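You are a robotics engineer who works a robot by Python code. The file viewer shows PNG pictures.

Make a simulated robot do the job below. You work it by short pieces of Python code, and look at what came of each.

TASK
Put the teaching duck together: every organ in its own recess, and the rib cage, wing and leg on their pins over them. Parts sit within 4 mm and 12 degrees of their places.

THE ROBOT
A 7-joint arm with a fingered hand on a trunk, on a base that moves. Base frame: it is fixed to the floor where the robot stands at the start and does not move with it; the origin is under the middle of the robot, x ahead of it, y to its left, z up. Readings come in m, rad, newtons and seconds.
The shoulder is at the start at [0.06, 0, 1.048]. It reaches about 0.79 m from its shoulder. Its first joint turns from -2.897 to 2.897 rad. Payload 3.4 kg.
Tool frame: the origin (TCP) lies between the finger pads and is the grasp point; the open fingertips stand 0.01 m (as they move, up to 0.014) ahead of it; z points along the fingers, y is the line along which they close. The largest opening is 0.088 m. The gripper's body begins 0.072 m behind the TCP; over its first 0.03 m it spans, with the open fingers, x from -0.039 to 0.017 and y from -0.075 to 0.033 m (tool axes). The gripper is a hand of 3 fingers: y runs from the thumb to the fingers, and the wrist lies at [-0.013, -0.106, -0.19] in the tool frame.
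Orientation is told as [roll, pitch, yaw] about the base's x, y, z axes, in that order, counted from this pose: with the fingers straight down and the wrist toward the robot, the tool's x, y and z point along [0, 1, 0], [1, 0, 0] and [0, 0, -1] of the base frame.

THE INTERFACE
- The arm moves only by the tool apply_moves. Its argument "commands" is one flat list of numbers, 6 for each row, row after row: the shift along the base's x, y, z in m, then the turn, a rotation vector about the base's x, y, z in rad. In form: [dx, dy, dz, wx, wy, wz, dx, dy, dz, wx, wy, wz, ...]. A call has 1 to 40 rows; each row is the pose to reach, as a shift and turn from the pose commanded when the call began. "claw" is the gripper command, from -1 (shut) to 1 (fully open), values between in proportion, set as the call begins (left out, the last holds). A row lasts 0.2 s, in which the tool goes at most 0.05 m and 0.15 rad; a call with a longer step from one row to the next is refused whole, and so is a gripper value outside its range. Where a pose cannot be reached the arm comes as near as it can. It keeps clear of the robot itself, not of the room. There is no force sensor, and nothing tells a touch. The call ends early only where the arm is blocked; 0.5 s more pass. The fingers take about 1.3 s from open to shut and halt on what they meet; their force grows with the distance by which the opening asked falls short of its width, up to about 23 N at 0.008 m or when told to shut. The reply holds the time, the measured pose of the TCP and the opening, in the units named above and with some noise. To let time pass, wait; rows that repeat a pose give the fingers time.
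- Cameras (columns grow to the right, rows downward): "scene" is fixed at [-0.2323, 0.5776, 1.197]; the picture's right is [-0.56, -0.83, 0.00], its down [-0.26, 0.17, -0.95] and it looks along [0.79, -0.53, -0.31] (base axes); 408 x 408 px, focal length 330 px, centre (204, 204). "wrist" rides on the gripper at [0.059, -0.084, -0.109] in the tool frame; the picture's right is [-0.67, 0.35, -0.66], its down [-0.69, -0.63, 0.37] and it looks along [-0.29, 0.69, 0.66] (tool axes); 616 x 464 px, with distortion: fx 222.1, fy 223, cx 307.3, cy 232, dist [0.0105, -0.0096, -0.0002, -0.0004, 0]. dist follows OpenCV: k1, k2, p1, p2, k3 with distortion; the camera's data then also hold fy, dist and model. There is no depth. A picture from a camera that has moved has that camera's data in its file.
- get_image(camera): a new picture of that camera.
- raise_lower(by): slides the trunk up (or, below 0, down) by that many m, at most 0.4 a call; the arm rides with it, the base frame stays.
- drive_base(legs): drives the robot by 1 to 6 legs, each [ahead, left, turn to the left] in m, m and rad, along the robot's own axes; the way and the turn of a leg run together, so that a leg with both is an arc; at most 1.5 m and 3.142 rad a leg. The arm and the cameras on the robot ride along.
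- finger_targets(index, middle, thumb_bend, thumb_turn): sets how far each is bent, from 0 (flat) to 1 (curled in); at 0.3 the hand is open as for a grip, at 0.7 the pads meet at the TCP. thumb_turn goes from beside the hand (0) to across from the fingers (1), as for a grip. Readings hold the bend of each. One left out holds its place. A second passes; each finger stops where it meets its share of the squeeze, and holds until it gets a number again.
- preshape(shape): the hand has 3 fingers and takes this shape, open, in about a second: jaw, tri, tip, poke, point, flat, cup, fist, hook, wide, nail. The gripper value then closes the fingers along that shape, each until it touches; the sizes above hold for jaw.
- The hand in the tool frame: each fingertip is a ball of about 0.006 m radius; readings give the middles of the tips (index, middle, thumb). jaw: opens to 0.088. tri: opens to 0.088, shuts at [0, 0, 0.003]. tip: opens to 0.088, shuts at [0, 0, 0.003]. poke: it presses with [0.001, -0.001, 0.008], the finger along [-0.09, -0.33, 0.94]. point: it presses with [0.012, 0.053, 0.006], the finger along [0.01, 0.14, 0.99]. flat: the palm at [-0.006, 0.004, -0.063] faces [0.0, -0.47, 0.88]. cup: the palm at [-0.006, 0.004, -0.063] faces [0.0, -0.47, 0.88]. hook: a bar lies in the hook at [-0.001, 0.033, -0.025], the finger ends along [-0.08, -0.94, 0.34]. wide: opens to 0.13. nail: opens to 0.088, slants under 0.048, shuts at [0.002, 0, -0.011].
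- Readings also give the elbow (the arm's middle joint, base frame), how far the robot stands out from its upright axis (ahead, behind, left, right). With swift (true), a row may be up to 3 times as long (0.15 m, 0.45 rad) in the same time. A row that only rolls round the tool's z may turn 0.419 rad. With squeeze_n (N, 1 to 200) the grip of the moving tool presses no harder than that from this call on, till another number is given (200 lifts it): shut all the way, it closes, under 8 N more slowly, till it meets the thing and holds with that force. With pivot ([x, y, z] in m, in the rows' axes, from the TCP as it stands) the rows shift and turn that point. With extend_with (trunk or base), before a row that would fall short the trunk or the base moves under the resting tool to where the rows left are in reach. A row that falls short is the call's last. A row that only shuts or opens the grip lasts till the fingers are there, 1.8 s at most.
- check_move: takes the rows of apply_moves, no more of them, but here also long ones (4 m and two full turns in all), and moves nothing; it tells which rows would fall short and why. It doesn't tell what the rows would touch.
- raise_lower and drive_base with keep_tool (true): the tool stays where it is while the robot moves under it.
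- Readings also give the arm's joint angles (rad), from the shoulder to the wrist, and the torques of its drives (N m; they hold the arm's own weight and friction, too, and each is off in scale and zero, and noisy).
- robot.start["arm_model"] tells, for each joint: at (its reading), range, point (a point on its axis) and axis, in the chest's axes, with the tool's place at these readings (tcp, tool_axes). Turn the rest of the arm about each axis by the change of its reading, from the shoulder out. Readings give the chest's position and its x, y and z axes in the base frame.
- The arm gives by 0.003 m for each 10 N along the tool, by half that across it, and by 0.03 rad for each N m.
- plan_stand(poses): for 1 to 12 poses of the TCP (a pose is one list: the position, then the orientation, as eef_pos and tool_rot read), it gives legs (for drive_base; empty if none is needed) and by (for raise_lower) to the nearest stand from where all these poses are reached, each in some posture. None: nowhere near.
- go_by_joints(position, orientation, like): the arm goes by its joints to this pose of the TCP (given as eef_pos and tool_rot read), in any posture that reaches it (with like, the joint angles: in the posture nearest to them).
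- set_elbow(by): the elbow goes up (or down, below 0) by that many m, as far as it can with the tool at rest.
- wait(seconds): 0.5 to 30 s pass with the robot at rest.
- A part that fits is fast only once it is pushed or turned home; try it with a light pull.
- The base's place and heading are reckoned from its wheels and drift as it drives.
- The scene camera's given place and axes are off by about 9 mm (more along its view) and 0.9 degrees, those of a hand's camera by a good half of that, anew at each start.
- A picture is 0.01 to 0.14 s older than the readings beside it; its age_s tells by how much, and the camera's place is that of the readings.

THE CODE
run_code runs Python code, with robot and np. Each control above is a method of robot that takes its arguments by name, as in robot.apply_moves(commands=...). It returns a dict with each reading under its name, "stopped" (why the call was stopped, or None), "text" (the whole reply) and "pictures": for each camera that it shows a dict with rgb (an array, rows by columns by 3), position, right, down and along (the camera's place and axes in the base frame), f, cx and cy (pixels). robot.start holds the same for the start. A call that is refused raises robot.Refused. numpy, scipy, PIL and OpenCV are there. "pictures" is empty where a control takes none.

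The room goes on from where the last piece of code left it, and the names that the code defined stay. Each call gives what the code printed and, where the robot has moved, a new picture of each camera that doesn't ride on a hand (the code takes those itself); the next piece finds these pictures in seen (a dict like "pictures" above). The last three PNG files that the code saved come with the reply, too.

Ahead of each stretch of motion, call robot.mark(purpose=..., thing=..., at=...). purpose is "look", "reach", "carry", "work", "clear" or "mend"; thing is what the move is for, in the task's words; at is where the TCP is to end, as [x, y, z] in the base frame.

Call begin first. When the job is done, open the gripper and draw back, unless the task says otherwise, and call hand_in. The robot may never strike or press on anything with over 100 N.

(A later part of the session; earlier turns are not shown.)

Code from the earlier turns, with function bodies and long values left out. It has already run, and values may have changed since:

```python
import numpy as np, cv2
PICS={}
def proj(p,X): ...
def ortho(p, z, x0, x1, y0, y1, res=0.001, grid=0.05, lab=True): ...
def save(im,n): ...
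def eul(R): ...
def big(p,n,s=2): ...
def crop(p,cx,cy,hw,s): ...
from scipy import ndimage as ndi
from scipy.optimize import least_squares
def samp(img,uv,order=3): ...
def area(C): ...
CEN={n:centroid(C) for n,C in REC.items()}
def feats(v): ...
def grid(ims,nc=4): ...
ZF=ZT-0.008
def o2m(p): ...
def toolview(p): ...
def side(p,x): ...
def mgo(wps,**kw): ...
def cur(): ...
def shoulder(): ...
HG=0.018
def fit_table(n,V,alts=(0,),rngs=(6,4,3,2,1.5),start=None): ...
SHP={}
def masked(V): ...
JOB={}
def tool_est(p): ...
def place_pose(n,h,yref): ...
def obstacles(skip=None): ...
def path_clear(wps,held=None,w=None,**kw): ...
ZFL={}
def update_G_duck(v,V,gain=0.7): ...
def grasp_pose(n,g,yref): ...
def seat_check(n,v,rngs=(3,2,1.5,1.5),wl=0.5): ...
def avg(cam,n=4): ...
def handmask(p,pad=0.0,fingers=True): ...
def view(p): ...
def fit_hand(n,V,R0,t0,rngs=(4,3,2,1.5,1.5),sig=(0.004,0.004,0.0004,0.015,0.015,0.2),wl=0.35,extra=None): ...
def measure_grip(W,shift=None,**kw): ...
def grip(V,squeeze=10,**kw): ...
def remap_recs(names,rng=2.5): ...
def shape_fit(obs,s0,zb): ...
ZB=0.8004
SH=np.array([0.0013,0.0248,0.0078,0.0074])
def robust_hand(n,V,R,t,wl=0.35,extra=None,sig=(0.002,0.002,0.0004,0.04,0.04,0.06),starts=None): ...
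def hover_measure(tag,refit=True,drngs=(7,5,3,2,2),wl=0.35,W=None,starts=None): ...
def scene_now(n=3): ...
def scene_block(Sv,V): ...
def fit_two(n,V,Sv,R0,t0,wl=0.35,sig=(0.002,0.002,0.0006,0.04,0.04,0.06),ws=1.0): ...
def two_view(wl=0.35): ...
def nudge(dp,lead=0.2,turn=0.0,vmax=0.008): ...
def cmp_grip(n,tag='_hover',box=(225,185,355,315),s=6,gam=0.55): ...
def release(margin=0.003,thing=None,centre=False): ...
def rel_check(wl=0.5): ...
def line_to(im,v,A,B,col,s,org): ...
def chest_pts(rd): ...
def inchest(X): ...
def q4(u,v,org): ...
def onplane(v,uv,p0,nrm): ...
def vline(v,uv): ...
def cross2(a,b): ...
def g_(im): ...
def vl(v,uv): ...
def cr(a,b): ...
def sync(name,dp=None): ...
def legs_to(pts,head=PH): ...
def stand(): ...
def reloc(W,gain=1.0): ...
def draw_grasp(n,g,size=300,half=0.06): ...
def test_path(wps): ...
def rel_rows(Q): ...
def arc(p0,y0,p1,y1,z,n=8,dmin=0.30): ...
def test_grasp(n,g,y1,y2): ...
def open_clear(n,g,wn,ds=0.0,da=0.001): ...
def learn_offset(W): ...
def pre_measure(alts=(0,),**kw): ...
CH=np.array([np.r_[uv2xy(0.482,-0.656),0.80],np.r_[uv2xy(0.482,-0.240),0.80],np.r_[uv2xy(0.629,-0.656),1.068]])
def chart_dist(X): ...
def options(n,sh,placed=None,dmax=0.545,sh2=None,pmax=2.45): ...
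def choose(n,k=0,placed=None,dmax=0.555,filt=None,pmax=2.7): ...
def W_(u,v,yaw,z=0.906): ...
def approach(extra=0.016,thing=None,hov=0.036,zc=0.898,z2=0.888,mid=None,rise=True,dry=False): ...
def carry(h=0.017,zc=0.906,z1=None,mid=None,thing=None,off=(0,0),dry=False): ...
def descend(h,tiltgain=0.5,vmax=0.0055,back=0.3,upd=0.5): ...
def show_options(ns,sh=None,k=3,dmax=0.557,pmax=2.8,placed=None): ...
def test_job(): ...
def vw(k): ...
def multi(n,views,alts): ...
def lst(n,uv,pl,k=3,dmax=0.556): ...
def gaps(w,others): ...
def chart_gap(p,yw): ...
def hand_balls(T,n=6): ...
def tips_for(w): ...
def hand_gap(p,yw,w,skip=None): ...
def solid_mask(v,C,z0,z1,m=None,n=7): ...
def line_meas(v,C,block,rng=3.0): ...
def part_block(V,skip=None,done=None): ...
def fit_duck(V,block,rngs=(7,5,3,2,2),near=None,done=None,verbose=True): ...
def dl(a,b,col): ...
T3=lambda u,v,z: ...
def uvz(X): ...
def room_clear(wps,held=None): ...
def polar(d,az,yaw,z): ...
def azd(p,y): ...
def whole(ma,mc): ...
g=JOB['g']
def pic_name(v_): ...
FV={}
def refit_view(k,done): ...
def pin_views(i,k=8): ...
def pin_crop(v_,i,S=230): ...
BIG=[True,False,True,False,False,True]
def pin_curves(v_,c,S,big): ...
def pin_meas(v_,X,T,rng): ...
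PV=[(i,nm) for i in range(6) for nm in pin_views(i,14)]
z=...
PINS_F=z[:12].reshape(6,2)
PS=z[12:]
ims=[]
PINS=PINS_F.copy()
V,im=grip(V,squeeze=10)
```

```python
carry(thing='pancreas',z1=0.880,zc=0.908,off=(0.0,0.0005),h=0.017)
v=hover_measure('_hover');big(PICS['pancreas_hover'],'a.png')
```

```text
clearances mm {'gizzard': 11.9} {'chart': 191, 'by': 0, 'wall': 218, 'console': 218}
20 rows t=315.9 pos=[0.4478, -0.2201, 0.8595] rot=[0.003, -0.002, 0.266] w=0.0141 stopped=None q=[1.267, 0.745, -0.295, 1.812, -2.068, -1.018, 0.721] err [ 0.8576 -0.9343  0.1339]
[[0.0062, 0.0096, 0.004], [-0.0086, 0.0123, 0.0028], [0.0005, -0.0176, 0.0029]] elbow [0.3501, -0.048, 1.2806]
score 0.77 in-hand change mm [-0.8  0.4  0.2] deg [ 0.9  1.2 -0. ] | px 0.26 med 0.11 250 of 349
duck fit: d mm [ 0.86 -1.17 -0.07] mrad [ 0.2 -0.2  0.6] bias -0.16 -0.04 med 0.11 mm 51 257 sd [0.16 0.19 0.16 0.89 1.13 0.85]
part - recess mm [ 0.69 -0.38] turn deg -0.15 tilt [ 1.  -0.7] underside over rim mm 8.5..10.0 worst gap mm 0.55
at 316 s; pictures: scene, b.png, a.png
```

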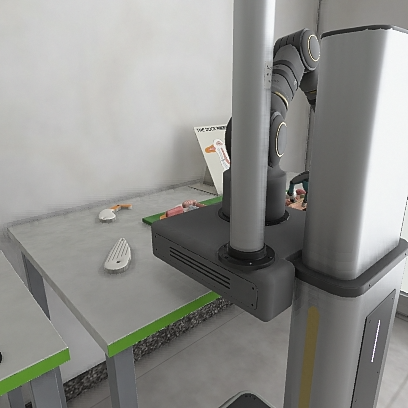

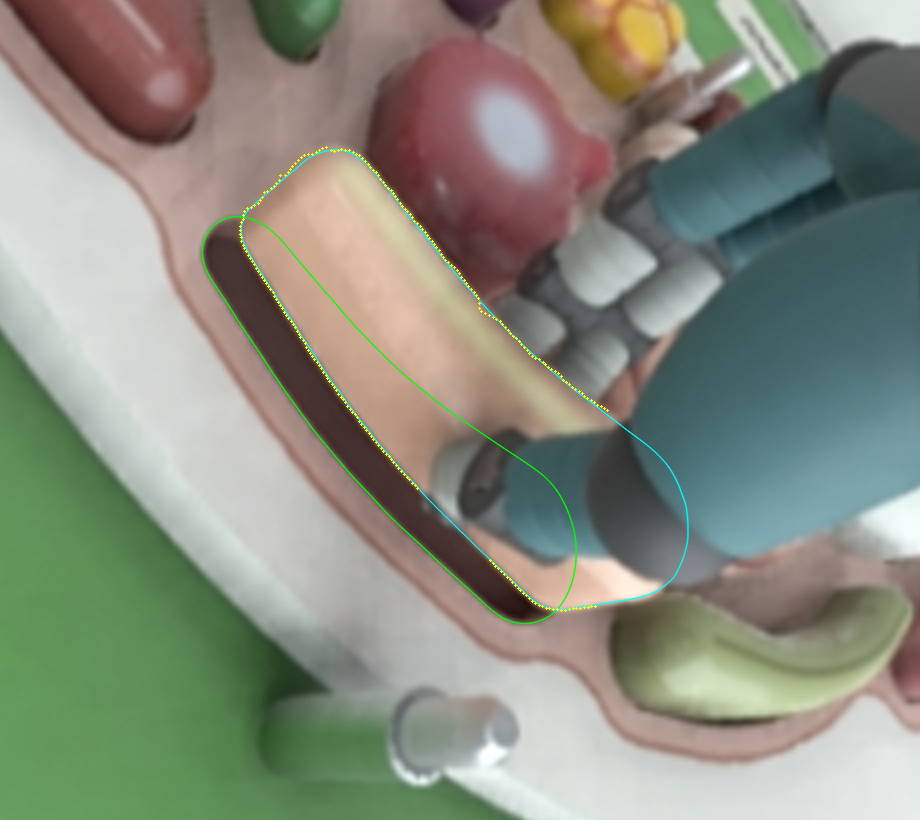

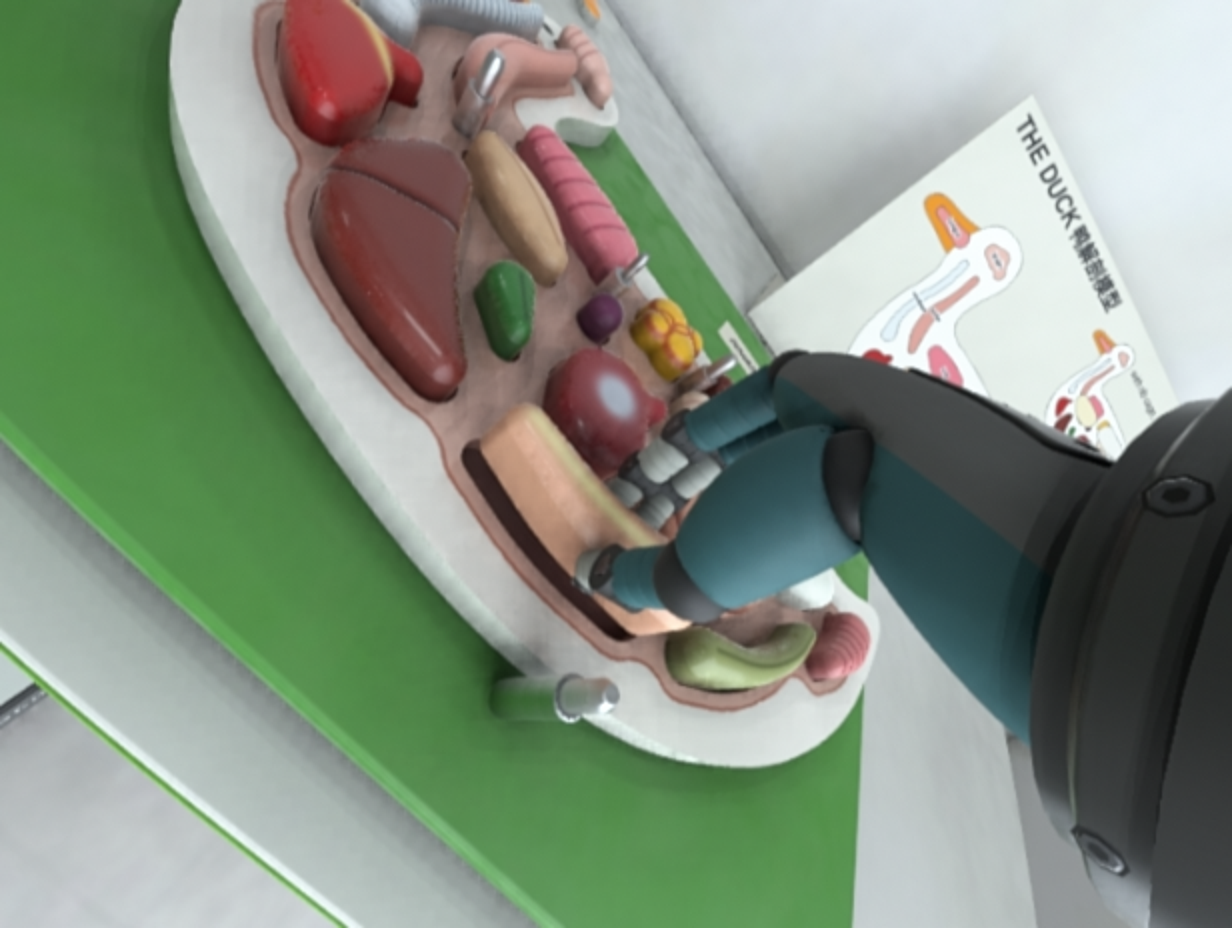

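```python
descend(0.0003,tiltgain=0.4,back=0.2,upd=0.5)
v=hover_measure('_seat',refit=False,drngs=(4,3,2,2))
pt,Rt=JOB['v']['T'];yw=eul(Rt)[2]
for w,s in ((0.028,-0.003),(0.030,-0.0015),(0.034,0)):
    T=tips_for(w)+[0,s,0];print(w,s,gaps(T,['gizzard','intestine']),hand_gap(pt+Rt[:,1]*s,yw,w))
```

```text
G [0.0052 0.0039 0.0007] -0.0126
shift mm [ -0.5    0.2  -16.45] turn deg [-0.27 -0.39  0.15] dev [ 1.5 -1.3  0. ]
4 rows t=317.0 pos=[0.4471, -0.22, 0.8439] rot=[-0.004, -0.01, 0.275] w=0.014 stopped=None q=[1.306, 0.787, -0.253, 1.799, -2.058, -0.988, 0.679] err [ 0.6593 -1.0456  0.9864]
[[0.0062, 0.0096, 0.004], [-0.0086, 0.0123, 0.0028], [0.0005, -0.0176, 0.0029]]
duck fit: d mm [ 0.11 -0.12  0.38] mrad [-0.2 -0.1  0.6] bias 0.00 -0.03 med 0.09 mm 0 230 sd [0.17 0.22 0.14 0.83 1.13 1.  ]
part - recess mm [ 0.64 -0.17] turn deg 0.40 tilt [ 0.5 -0.4] underside over rim mm -7.4..-6.5 worst gap mm 0.46
0.028 -0.003 {'pancreas': array([4.9, 3. , 1.2]), 'gizzard': array([ 8.9, 16.7, 39.5]), 'intestine': array([22.2, 11.1, 28.1]), 'pin': array([55.6, 52.1, 17.4])} {'pin': 6.7, 'gizzard': 2.5, 'intestine': 5.7}
0.03 -0.0015 {'pancreas': array([7.4, 5.4, 0.7]), 'gizzard': array([ 6.6, 14.8, 39.4]), 'intestine': array([20.9,  9.4, 28.1]), 'pin': array([53.3, 49.7, 17.9])} {'pin': 7.9, 'gizzard': 1.1, 'intestine': 4.6}
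0.034 0 {'pancreas': array([10.9,  8.9,  1.2]), 'gizzard': array([ 3.5, 12.4, 39.5]), 'intestine': array([19.3,  7.3, 28.1]), 'pin': array([50. , 46.2, 17.4])} {'pin': 9.0, 'gizzard': -1.2, 'intestine': 3.4}
at 317 s; pictures: scene, b.png
```

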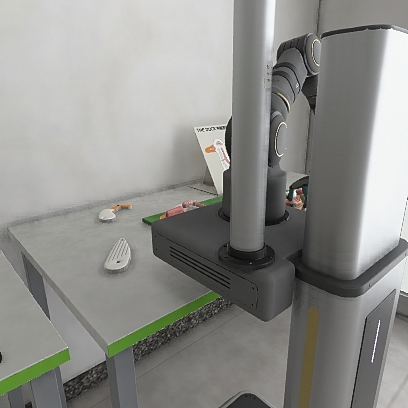

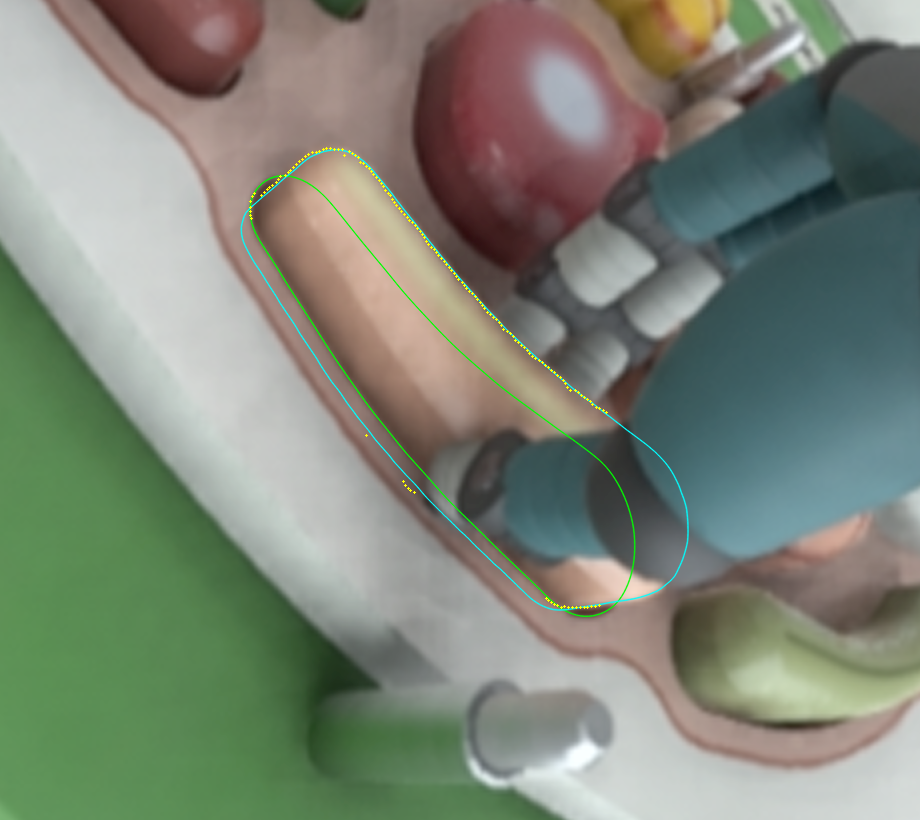

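```python
release(margin=0.0026,thing='pancreas',centre=True)
save(rel_check(0.4),'c.png')
def seen_in(X,rad,k=12):
    out=[]
    for nm,p_ in PICS.items():
        if 'rd' not in p_: continue
        D=X-np.array(p_['position']);d=np.linalg.norm(D);fw=D@np.array(p_['along'])/d
        if fw<0.5: continue
        a=np.linspace(0,6.28,12);U=proj(p_,X+rad*np.c_[np.cos(a),np.sin(a),0*a]);ins=(U[:,0]>2)&(U[:,0]<613)&(U[:,1]>2)&(U[:,1]<461)
        vis=(ins&(samp(handmask(p_),U.clip(0,615),0)==0)).mean()
        if vis>0.4: out.append((-vis*abs(area(U)),nm,round(vis,2)))
    return [o[1] for o in sorted(out)[:k]]
CV={'rib':np.array([0.50,-0.67,0.81]),'wing':np.array([0.53,0.35,0.81]),'leg':np.array([0.84,0.27,0.81])}
ims=[]
for c,X in CV.items():
    vs=seen_in(X,0.045,12);print(c,vs);row=[]
    for nm in vs:
        p_=PICS[nm];a=np.linspace(0,6.28,12);U=proj(p_,X+0.075*np.c_[np.cos(a),np.sin(a),0*a]);c_=np.ravel(proj(p_,X[None]));hw=min(np.ptp(U,axis=0).max()*0.55,150)
        im=cv2.resize(crop(p_,c_[0],c_[1],hw,150/hw),(300,300));cv2.putText(im,nm,(2,12),0,0.45,(255,255,0),1);row.append(im)
    ims+=row+[np.zeros((300,300,3),np.uint8)]*(12-len(row))
save(grid(ims,6),'a.png')
```

```text
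4 rows t=319.2 pos=[0.4443, -0.2203, 0.8417] rot=[-0.004, -0.01, 0.275] w=0.0268 stopped=None q=[1.311, 0.791, -0.257, 1.796, -2.061, -0.993, 0.675] err [ 1.0624 -0.4538 -1.2136]
[[0.0056, 0.0207, 0.0039], [-0.0086, 0.0195, 0.0035], [-0.0005, -0.0213, 0.0029]]
duck fit: d mm [0.39 0.13 0.08] mrad [-0.1 -0.1  0.7] bias 0.00 -0.03 med 0.05 mm 0 230 sd [0.18 0.22 0.14 0.83 1.12 1.01]
pancreas seat: mm [0.2 0.2 0.8] deg [-0.1  0.1 -0. ] 75
rib ['esoph_grip', 'esoph_pre', 'cecum_grip', 'cecum_pre', 'cecum_low', 'liver_pre', 'cecum_hover', 'drive2', 'cecum_seat', 'cecum_rel', 'liver_grip', 'cloaca_low']
wing ['kidney_grip', 'kidney_pre', 'tongue_grip', 'tongue_pre', 'gall_hover', 'gall_seat', 'gall_rel', 'drive4', 'kidney_hover', 'kidney_rel', 'kidney_seat']
leg ['pancreas_pre', 'pancreas_grip', 'brain_grip', 'brain_pre', 'lung_pre', 'lung_grip', 'brain_hover', 'brain_seat', 'brain_rel', 'tongue_hover', 'tongue_seat', 'tongue_rel']
at 319 s; pictures: scene, c.png, a.png
```

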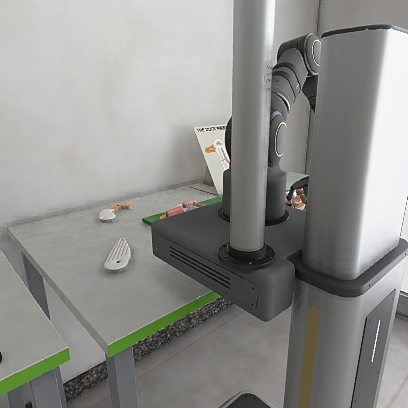

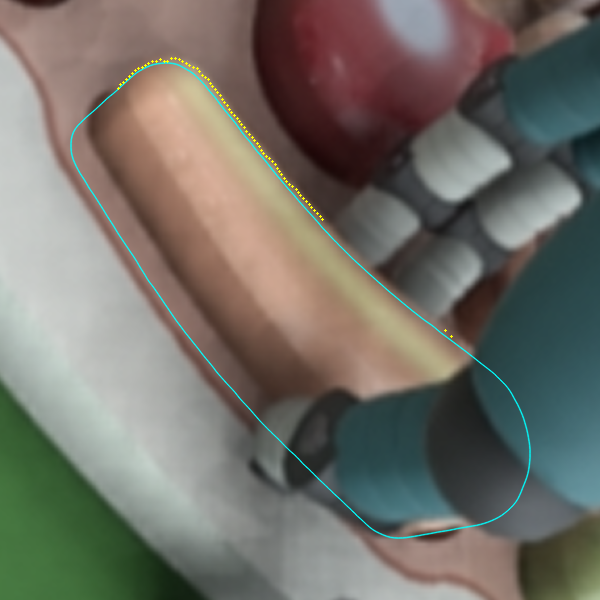

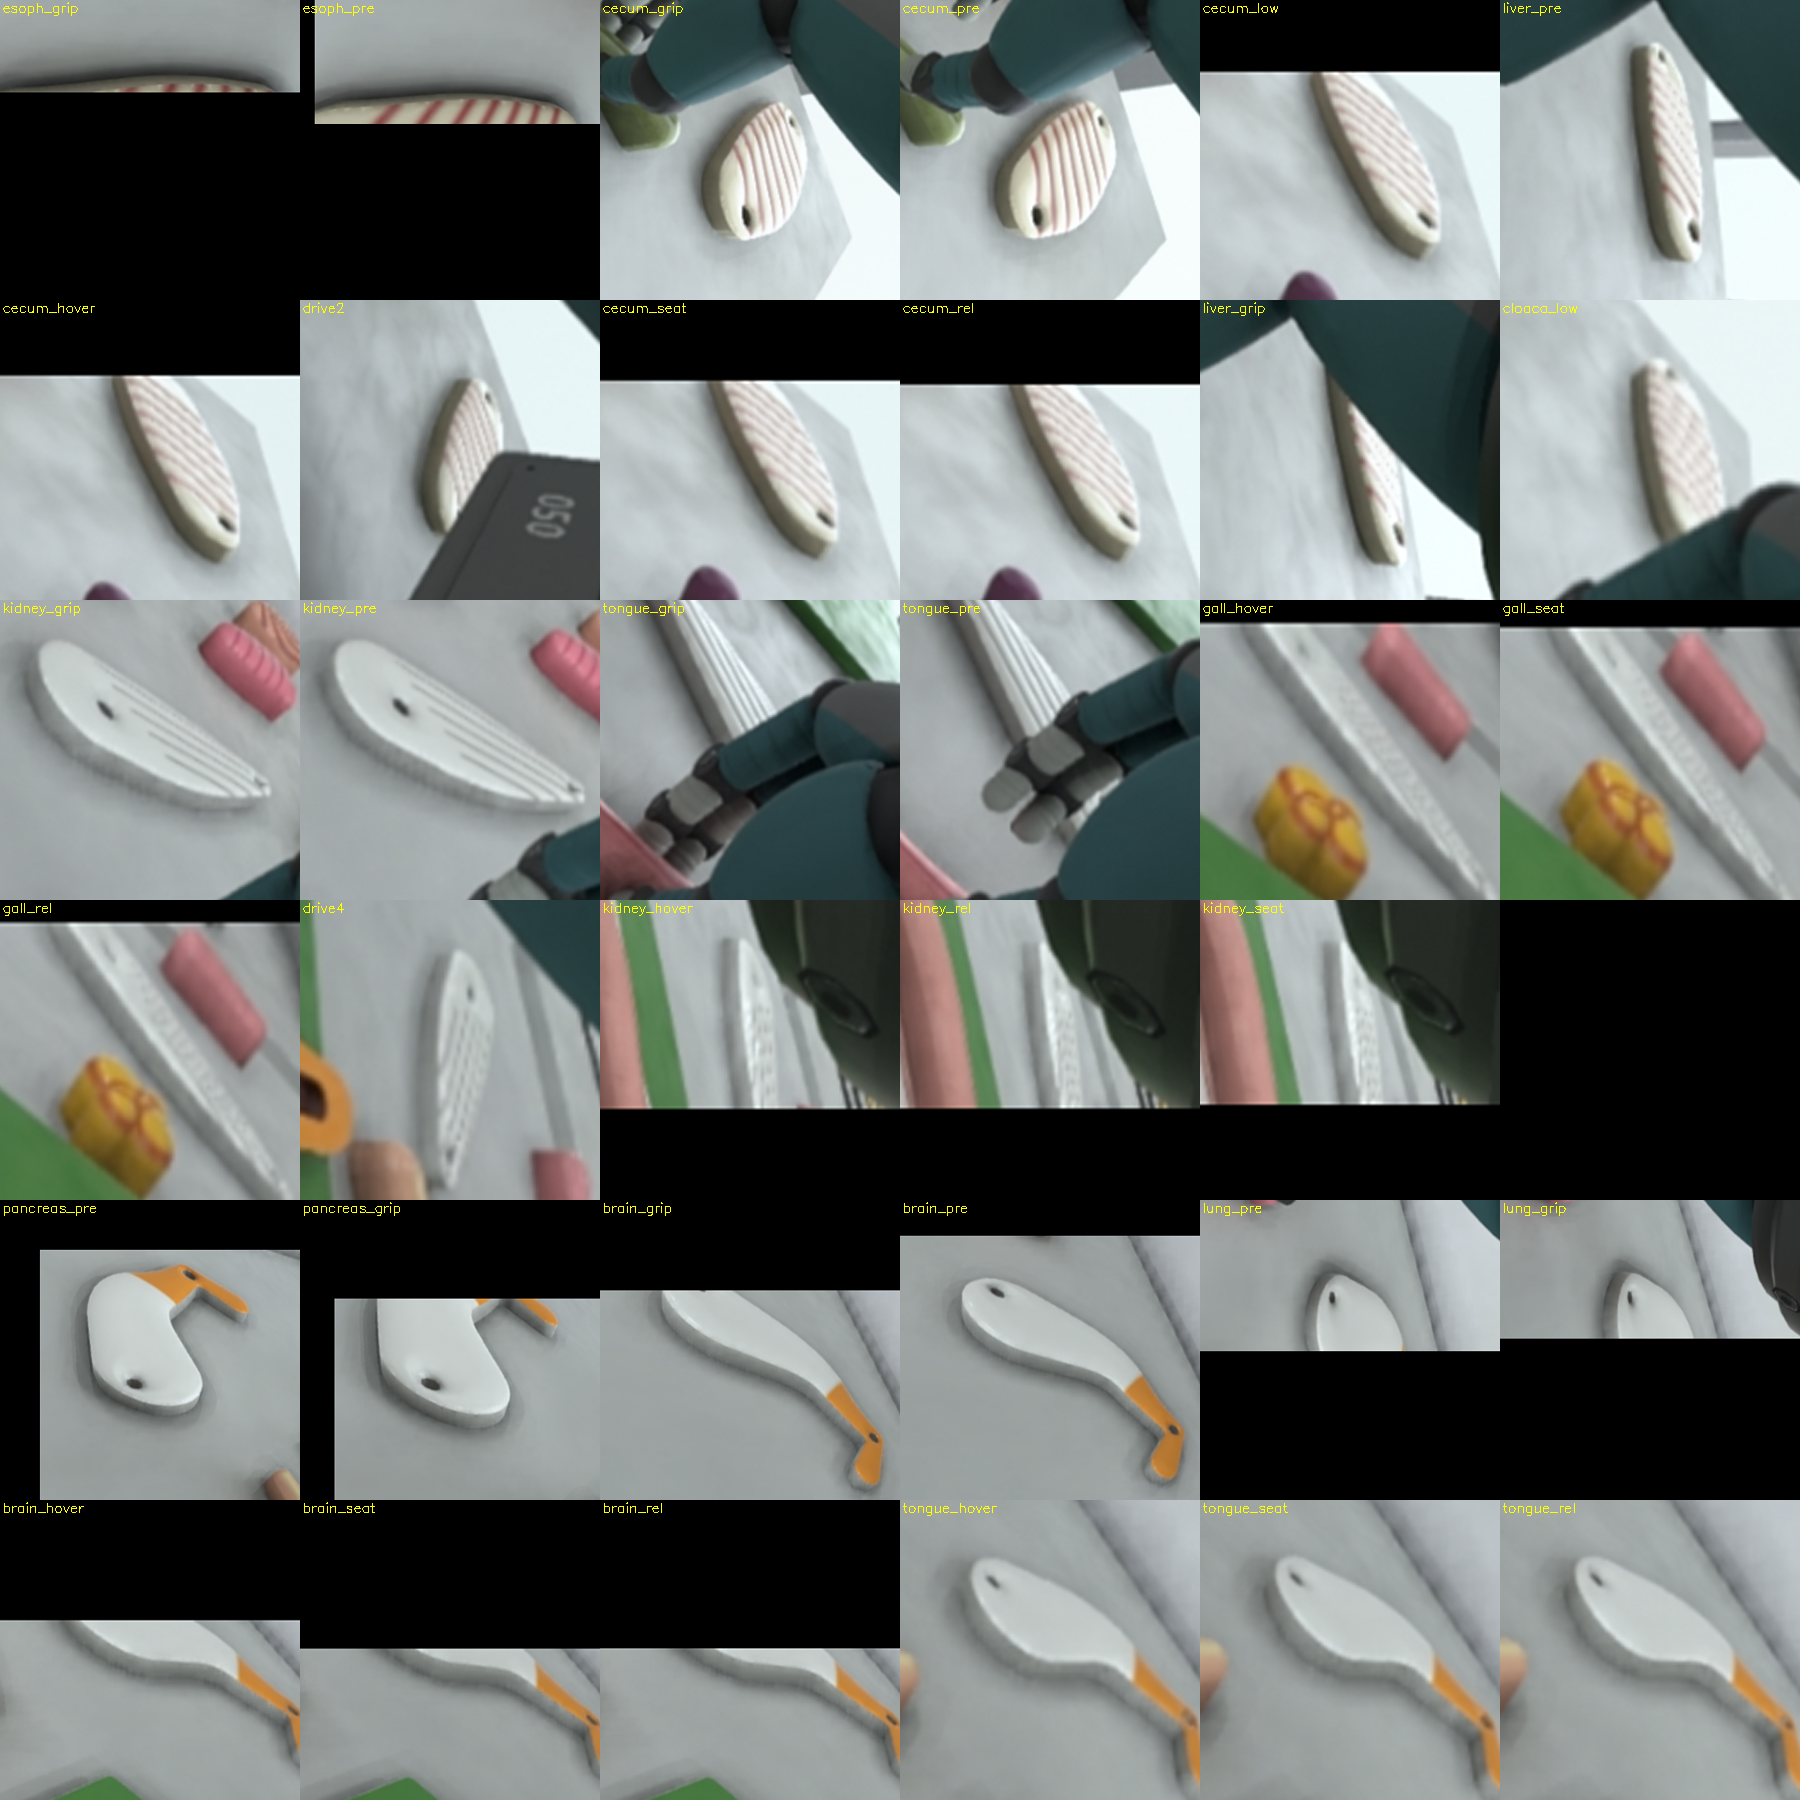

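```python
print(SH,SHP,ZFL,HG)
ims=[]
for k in ['drive2','liver_hover','W2','oviduct_hover','stomach_hover','cecum_hover']:
    V_=FV.get(k) or view(PICS[k]);a,b=np.meshgrid(np.linspace(0.45,-0.02,800),np.linspace(1.0,0.5,520))
    X=CH[0]+a[...,None]*(CH[1]-CH[0])+b[...,None]*(CH[2]-CH[0]);uv=proj(V_,X).astype(np.float32);im=cv2.remap(V_['rgb'],uv[...,0],uv[...,1],cv2.INTER_CUBIC);cv2.putText(im,k,(2,14),0,0.5,(255,0,0),1);ims.append(im)
save(grid(ims,2),'a.png')
```

```text
[0.0013 0.0248 0.0078 0.0074] {} {} 0.018
at 319 s; pictures: a.png
```

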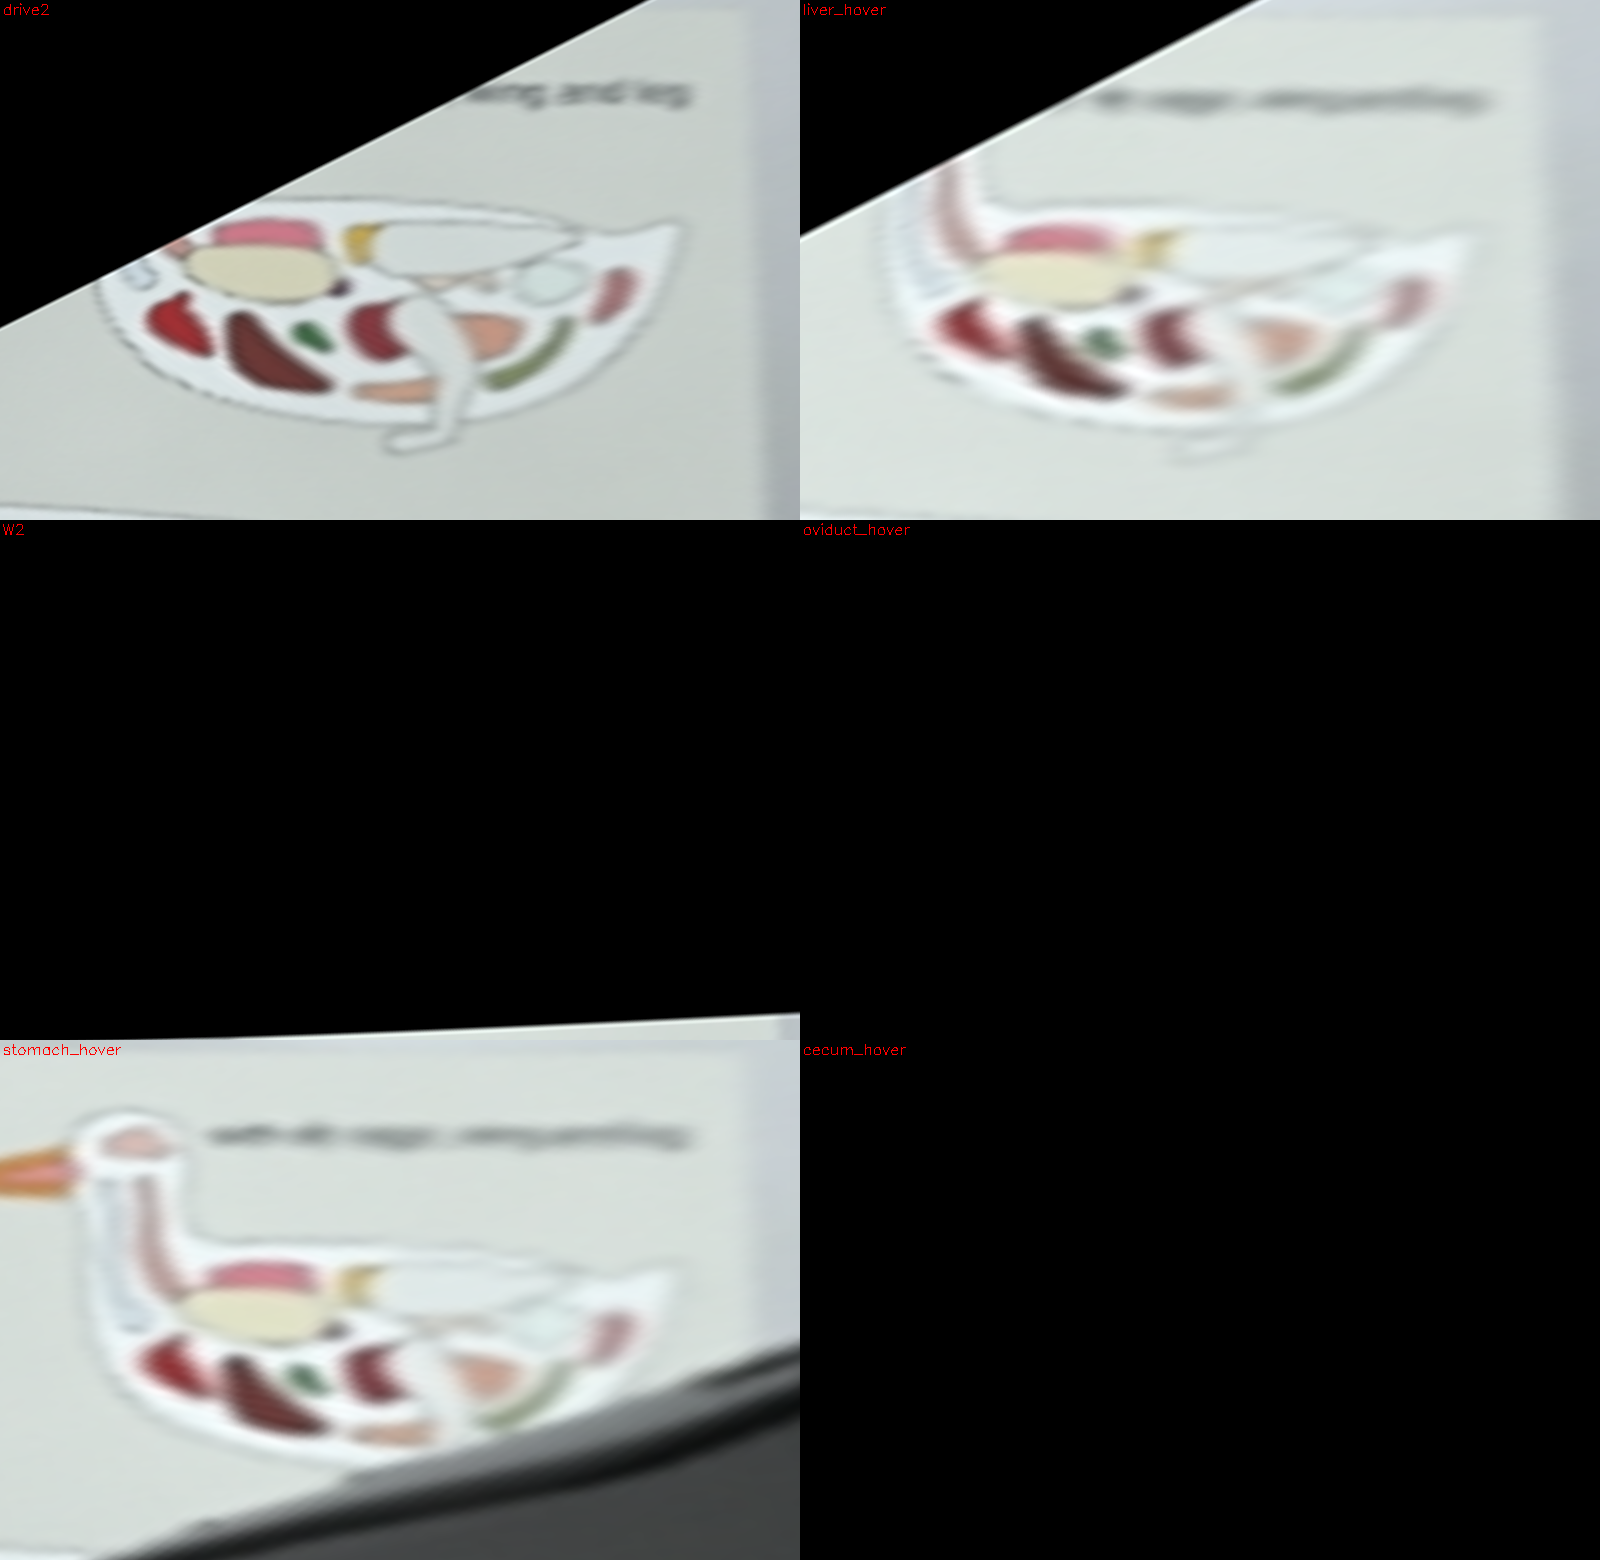

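```python
def ovw(k): return FV.get(k) if k in FV else view(PICS[k])
BOX={'rib':(0.41,0.57,-0.75,-0.59),'wing':(0.44,0.66,0.24,0.46),'leg':(0.76,0.96,0.15,0.35)}
CVV={'rib':['cecum_pre','cecum_grip','liver_pre','cecum_rel','drive2','oviduct_pre'],'wing':['kidney_pre','kidney_grip','heart_pre','pancreas_pre','ovary_pre','tongue_hover'],'leg':['pancreas_pre','brain_pre','tongue_hover','lung_pre','brain_hover','egg_pre']}
for c,fn in zip(BOX,'abc'):
    b=BOX[c];ims=[]
    for k in CVV[c]:
        im=ortho(ovw(k),ZB+0.010,*b,res=(b[1]-b[0])/600,grid=0.02);im=cv2.resize(im,(600,600));cv2.putText(im,k,(250,590),0,0.5,(255,0,0),1);ims.append(im)
    save(grid(ims,3),fn+'.png')
```

```text
at 319 s; pictures: a.png, b.png, c.png
```

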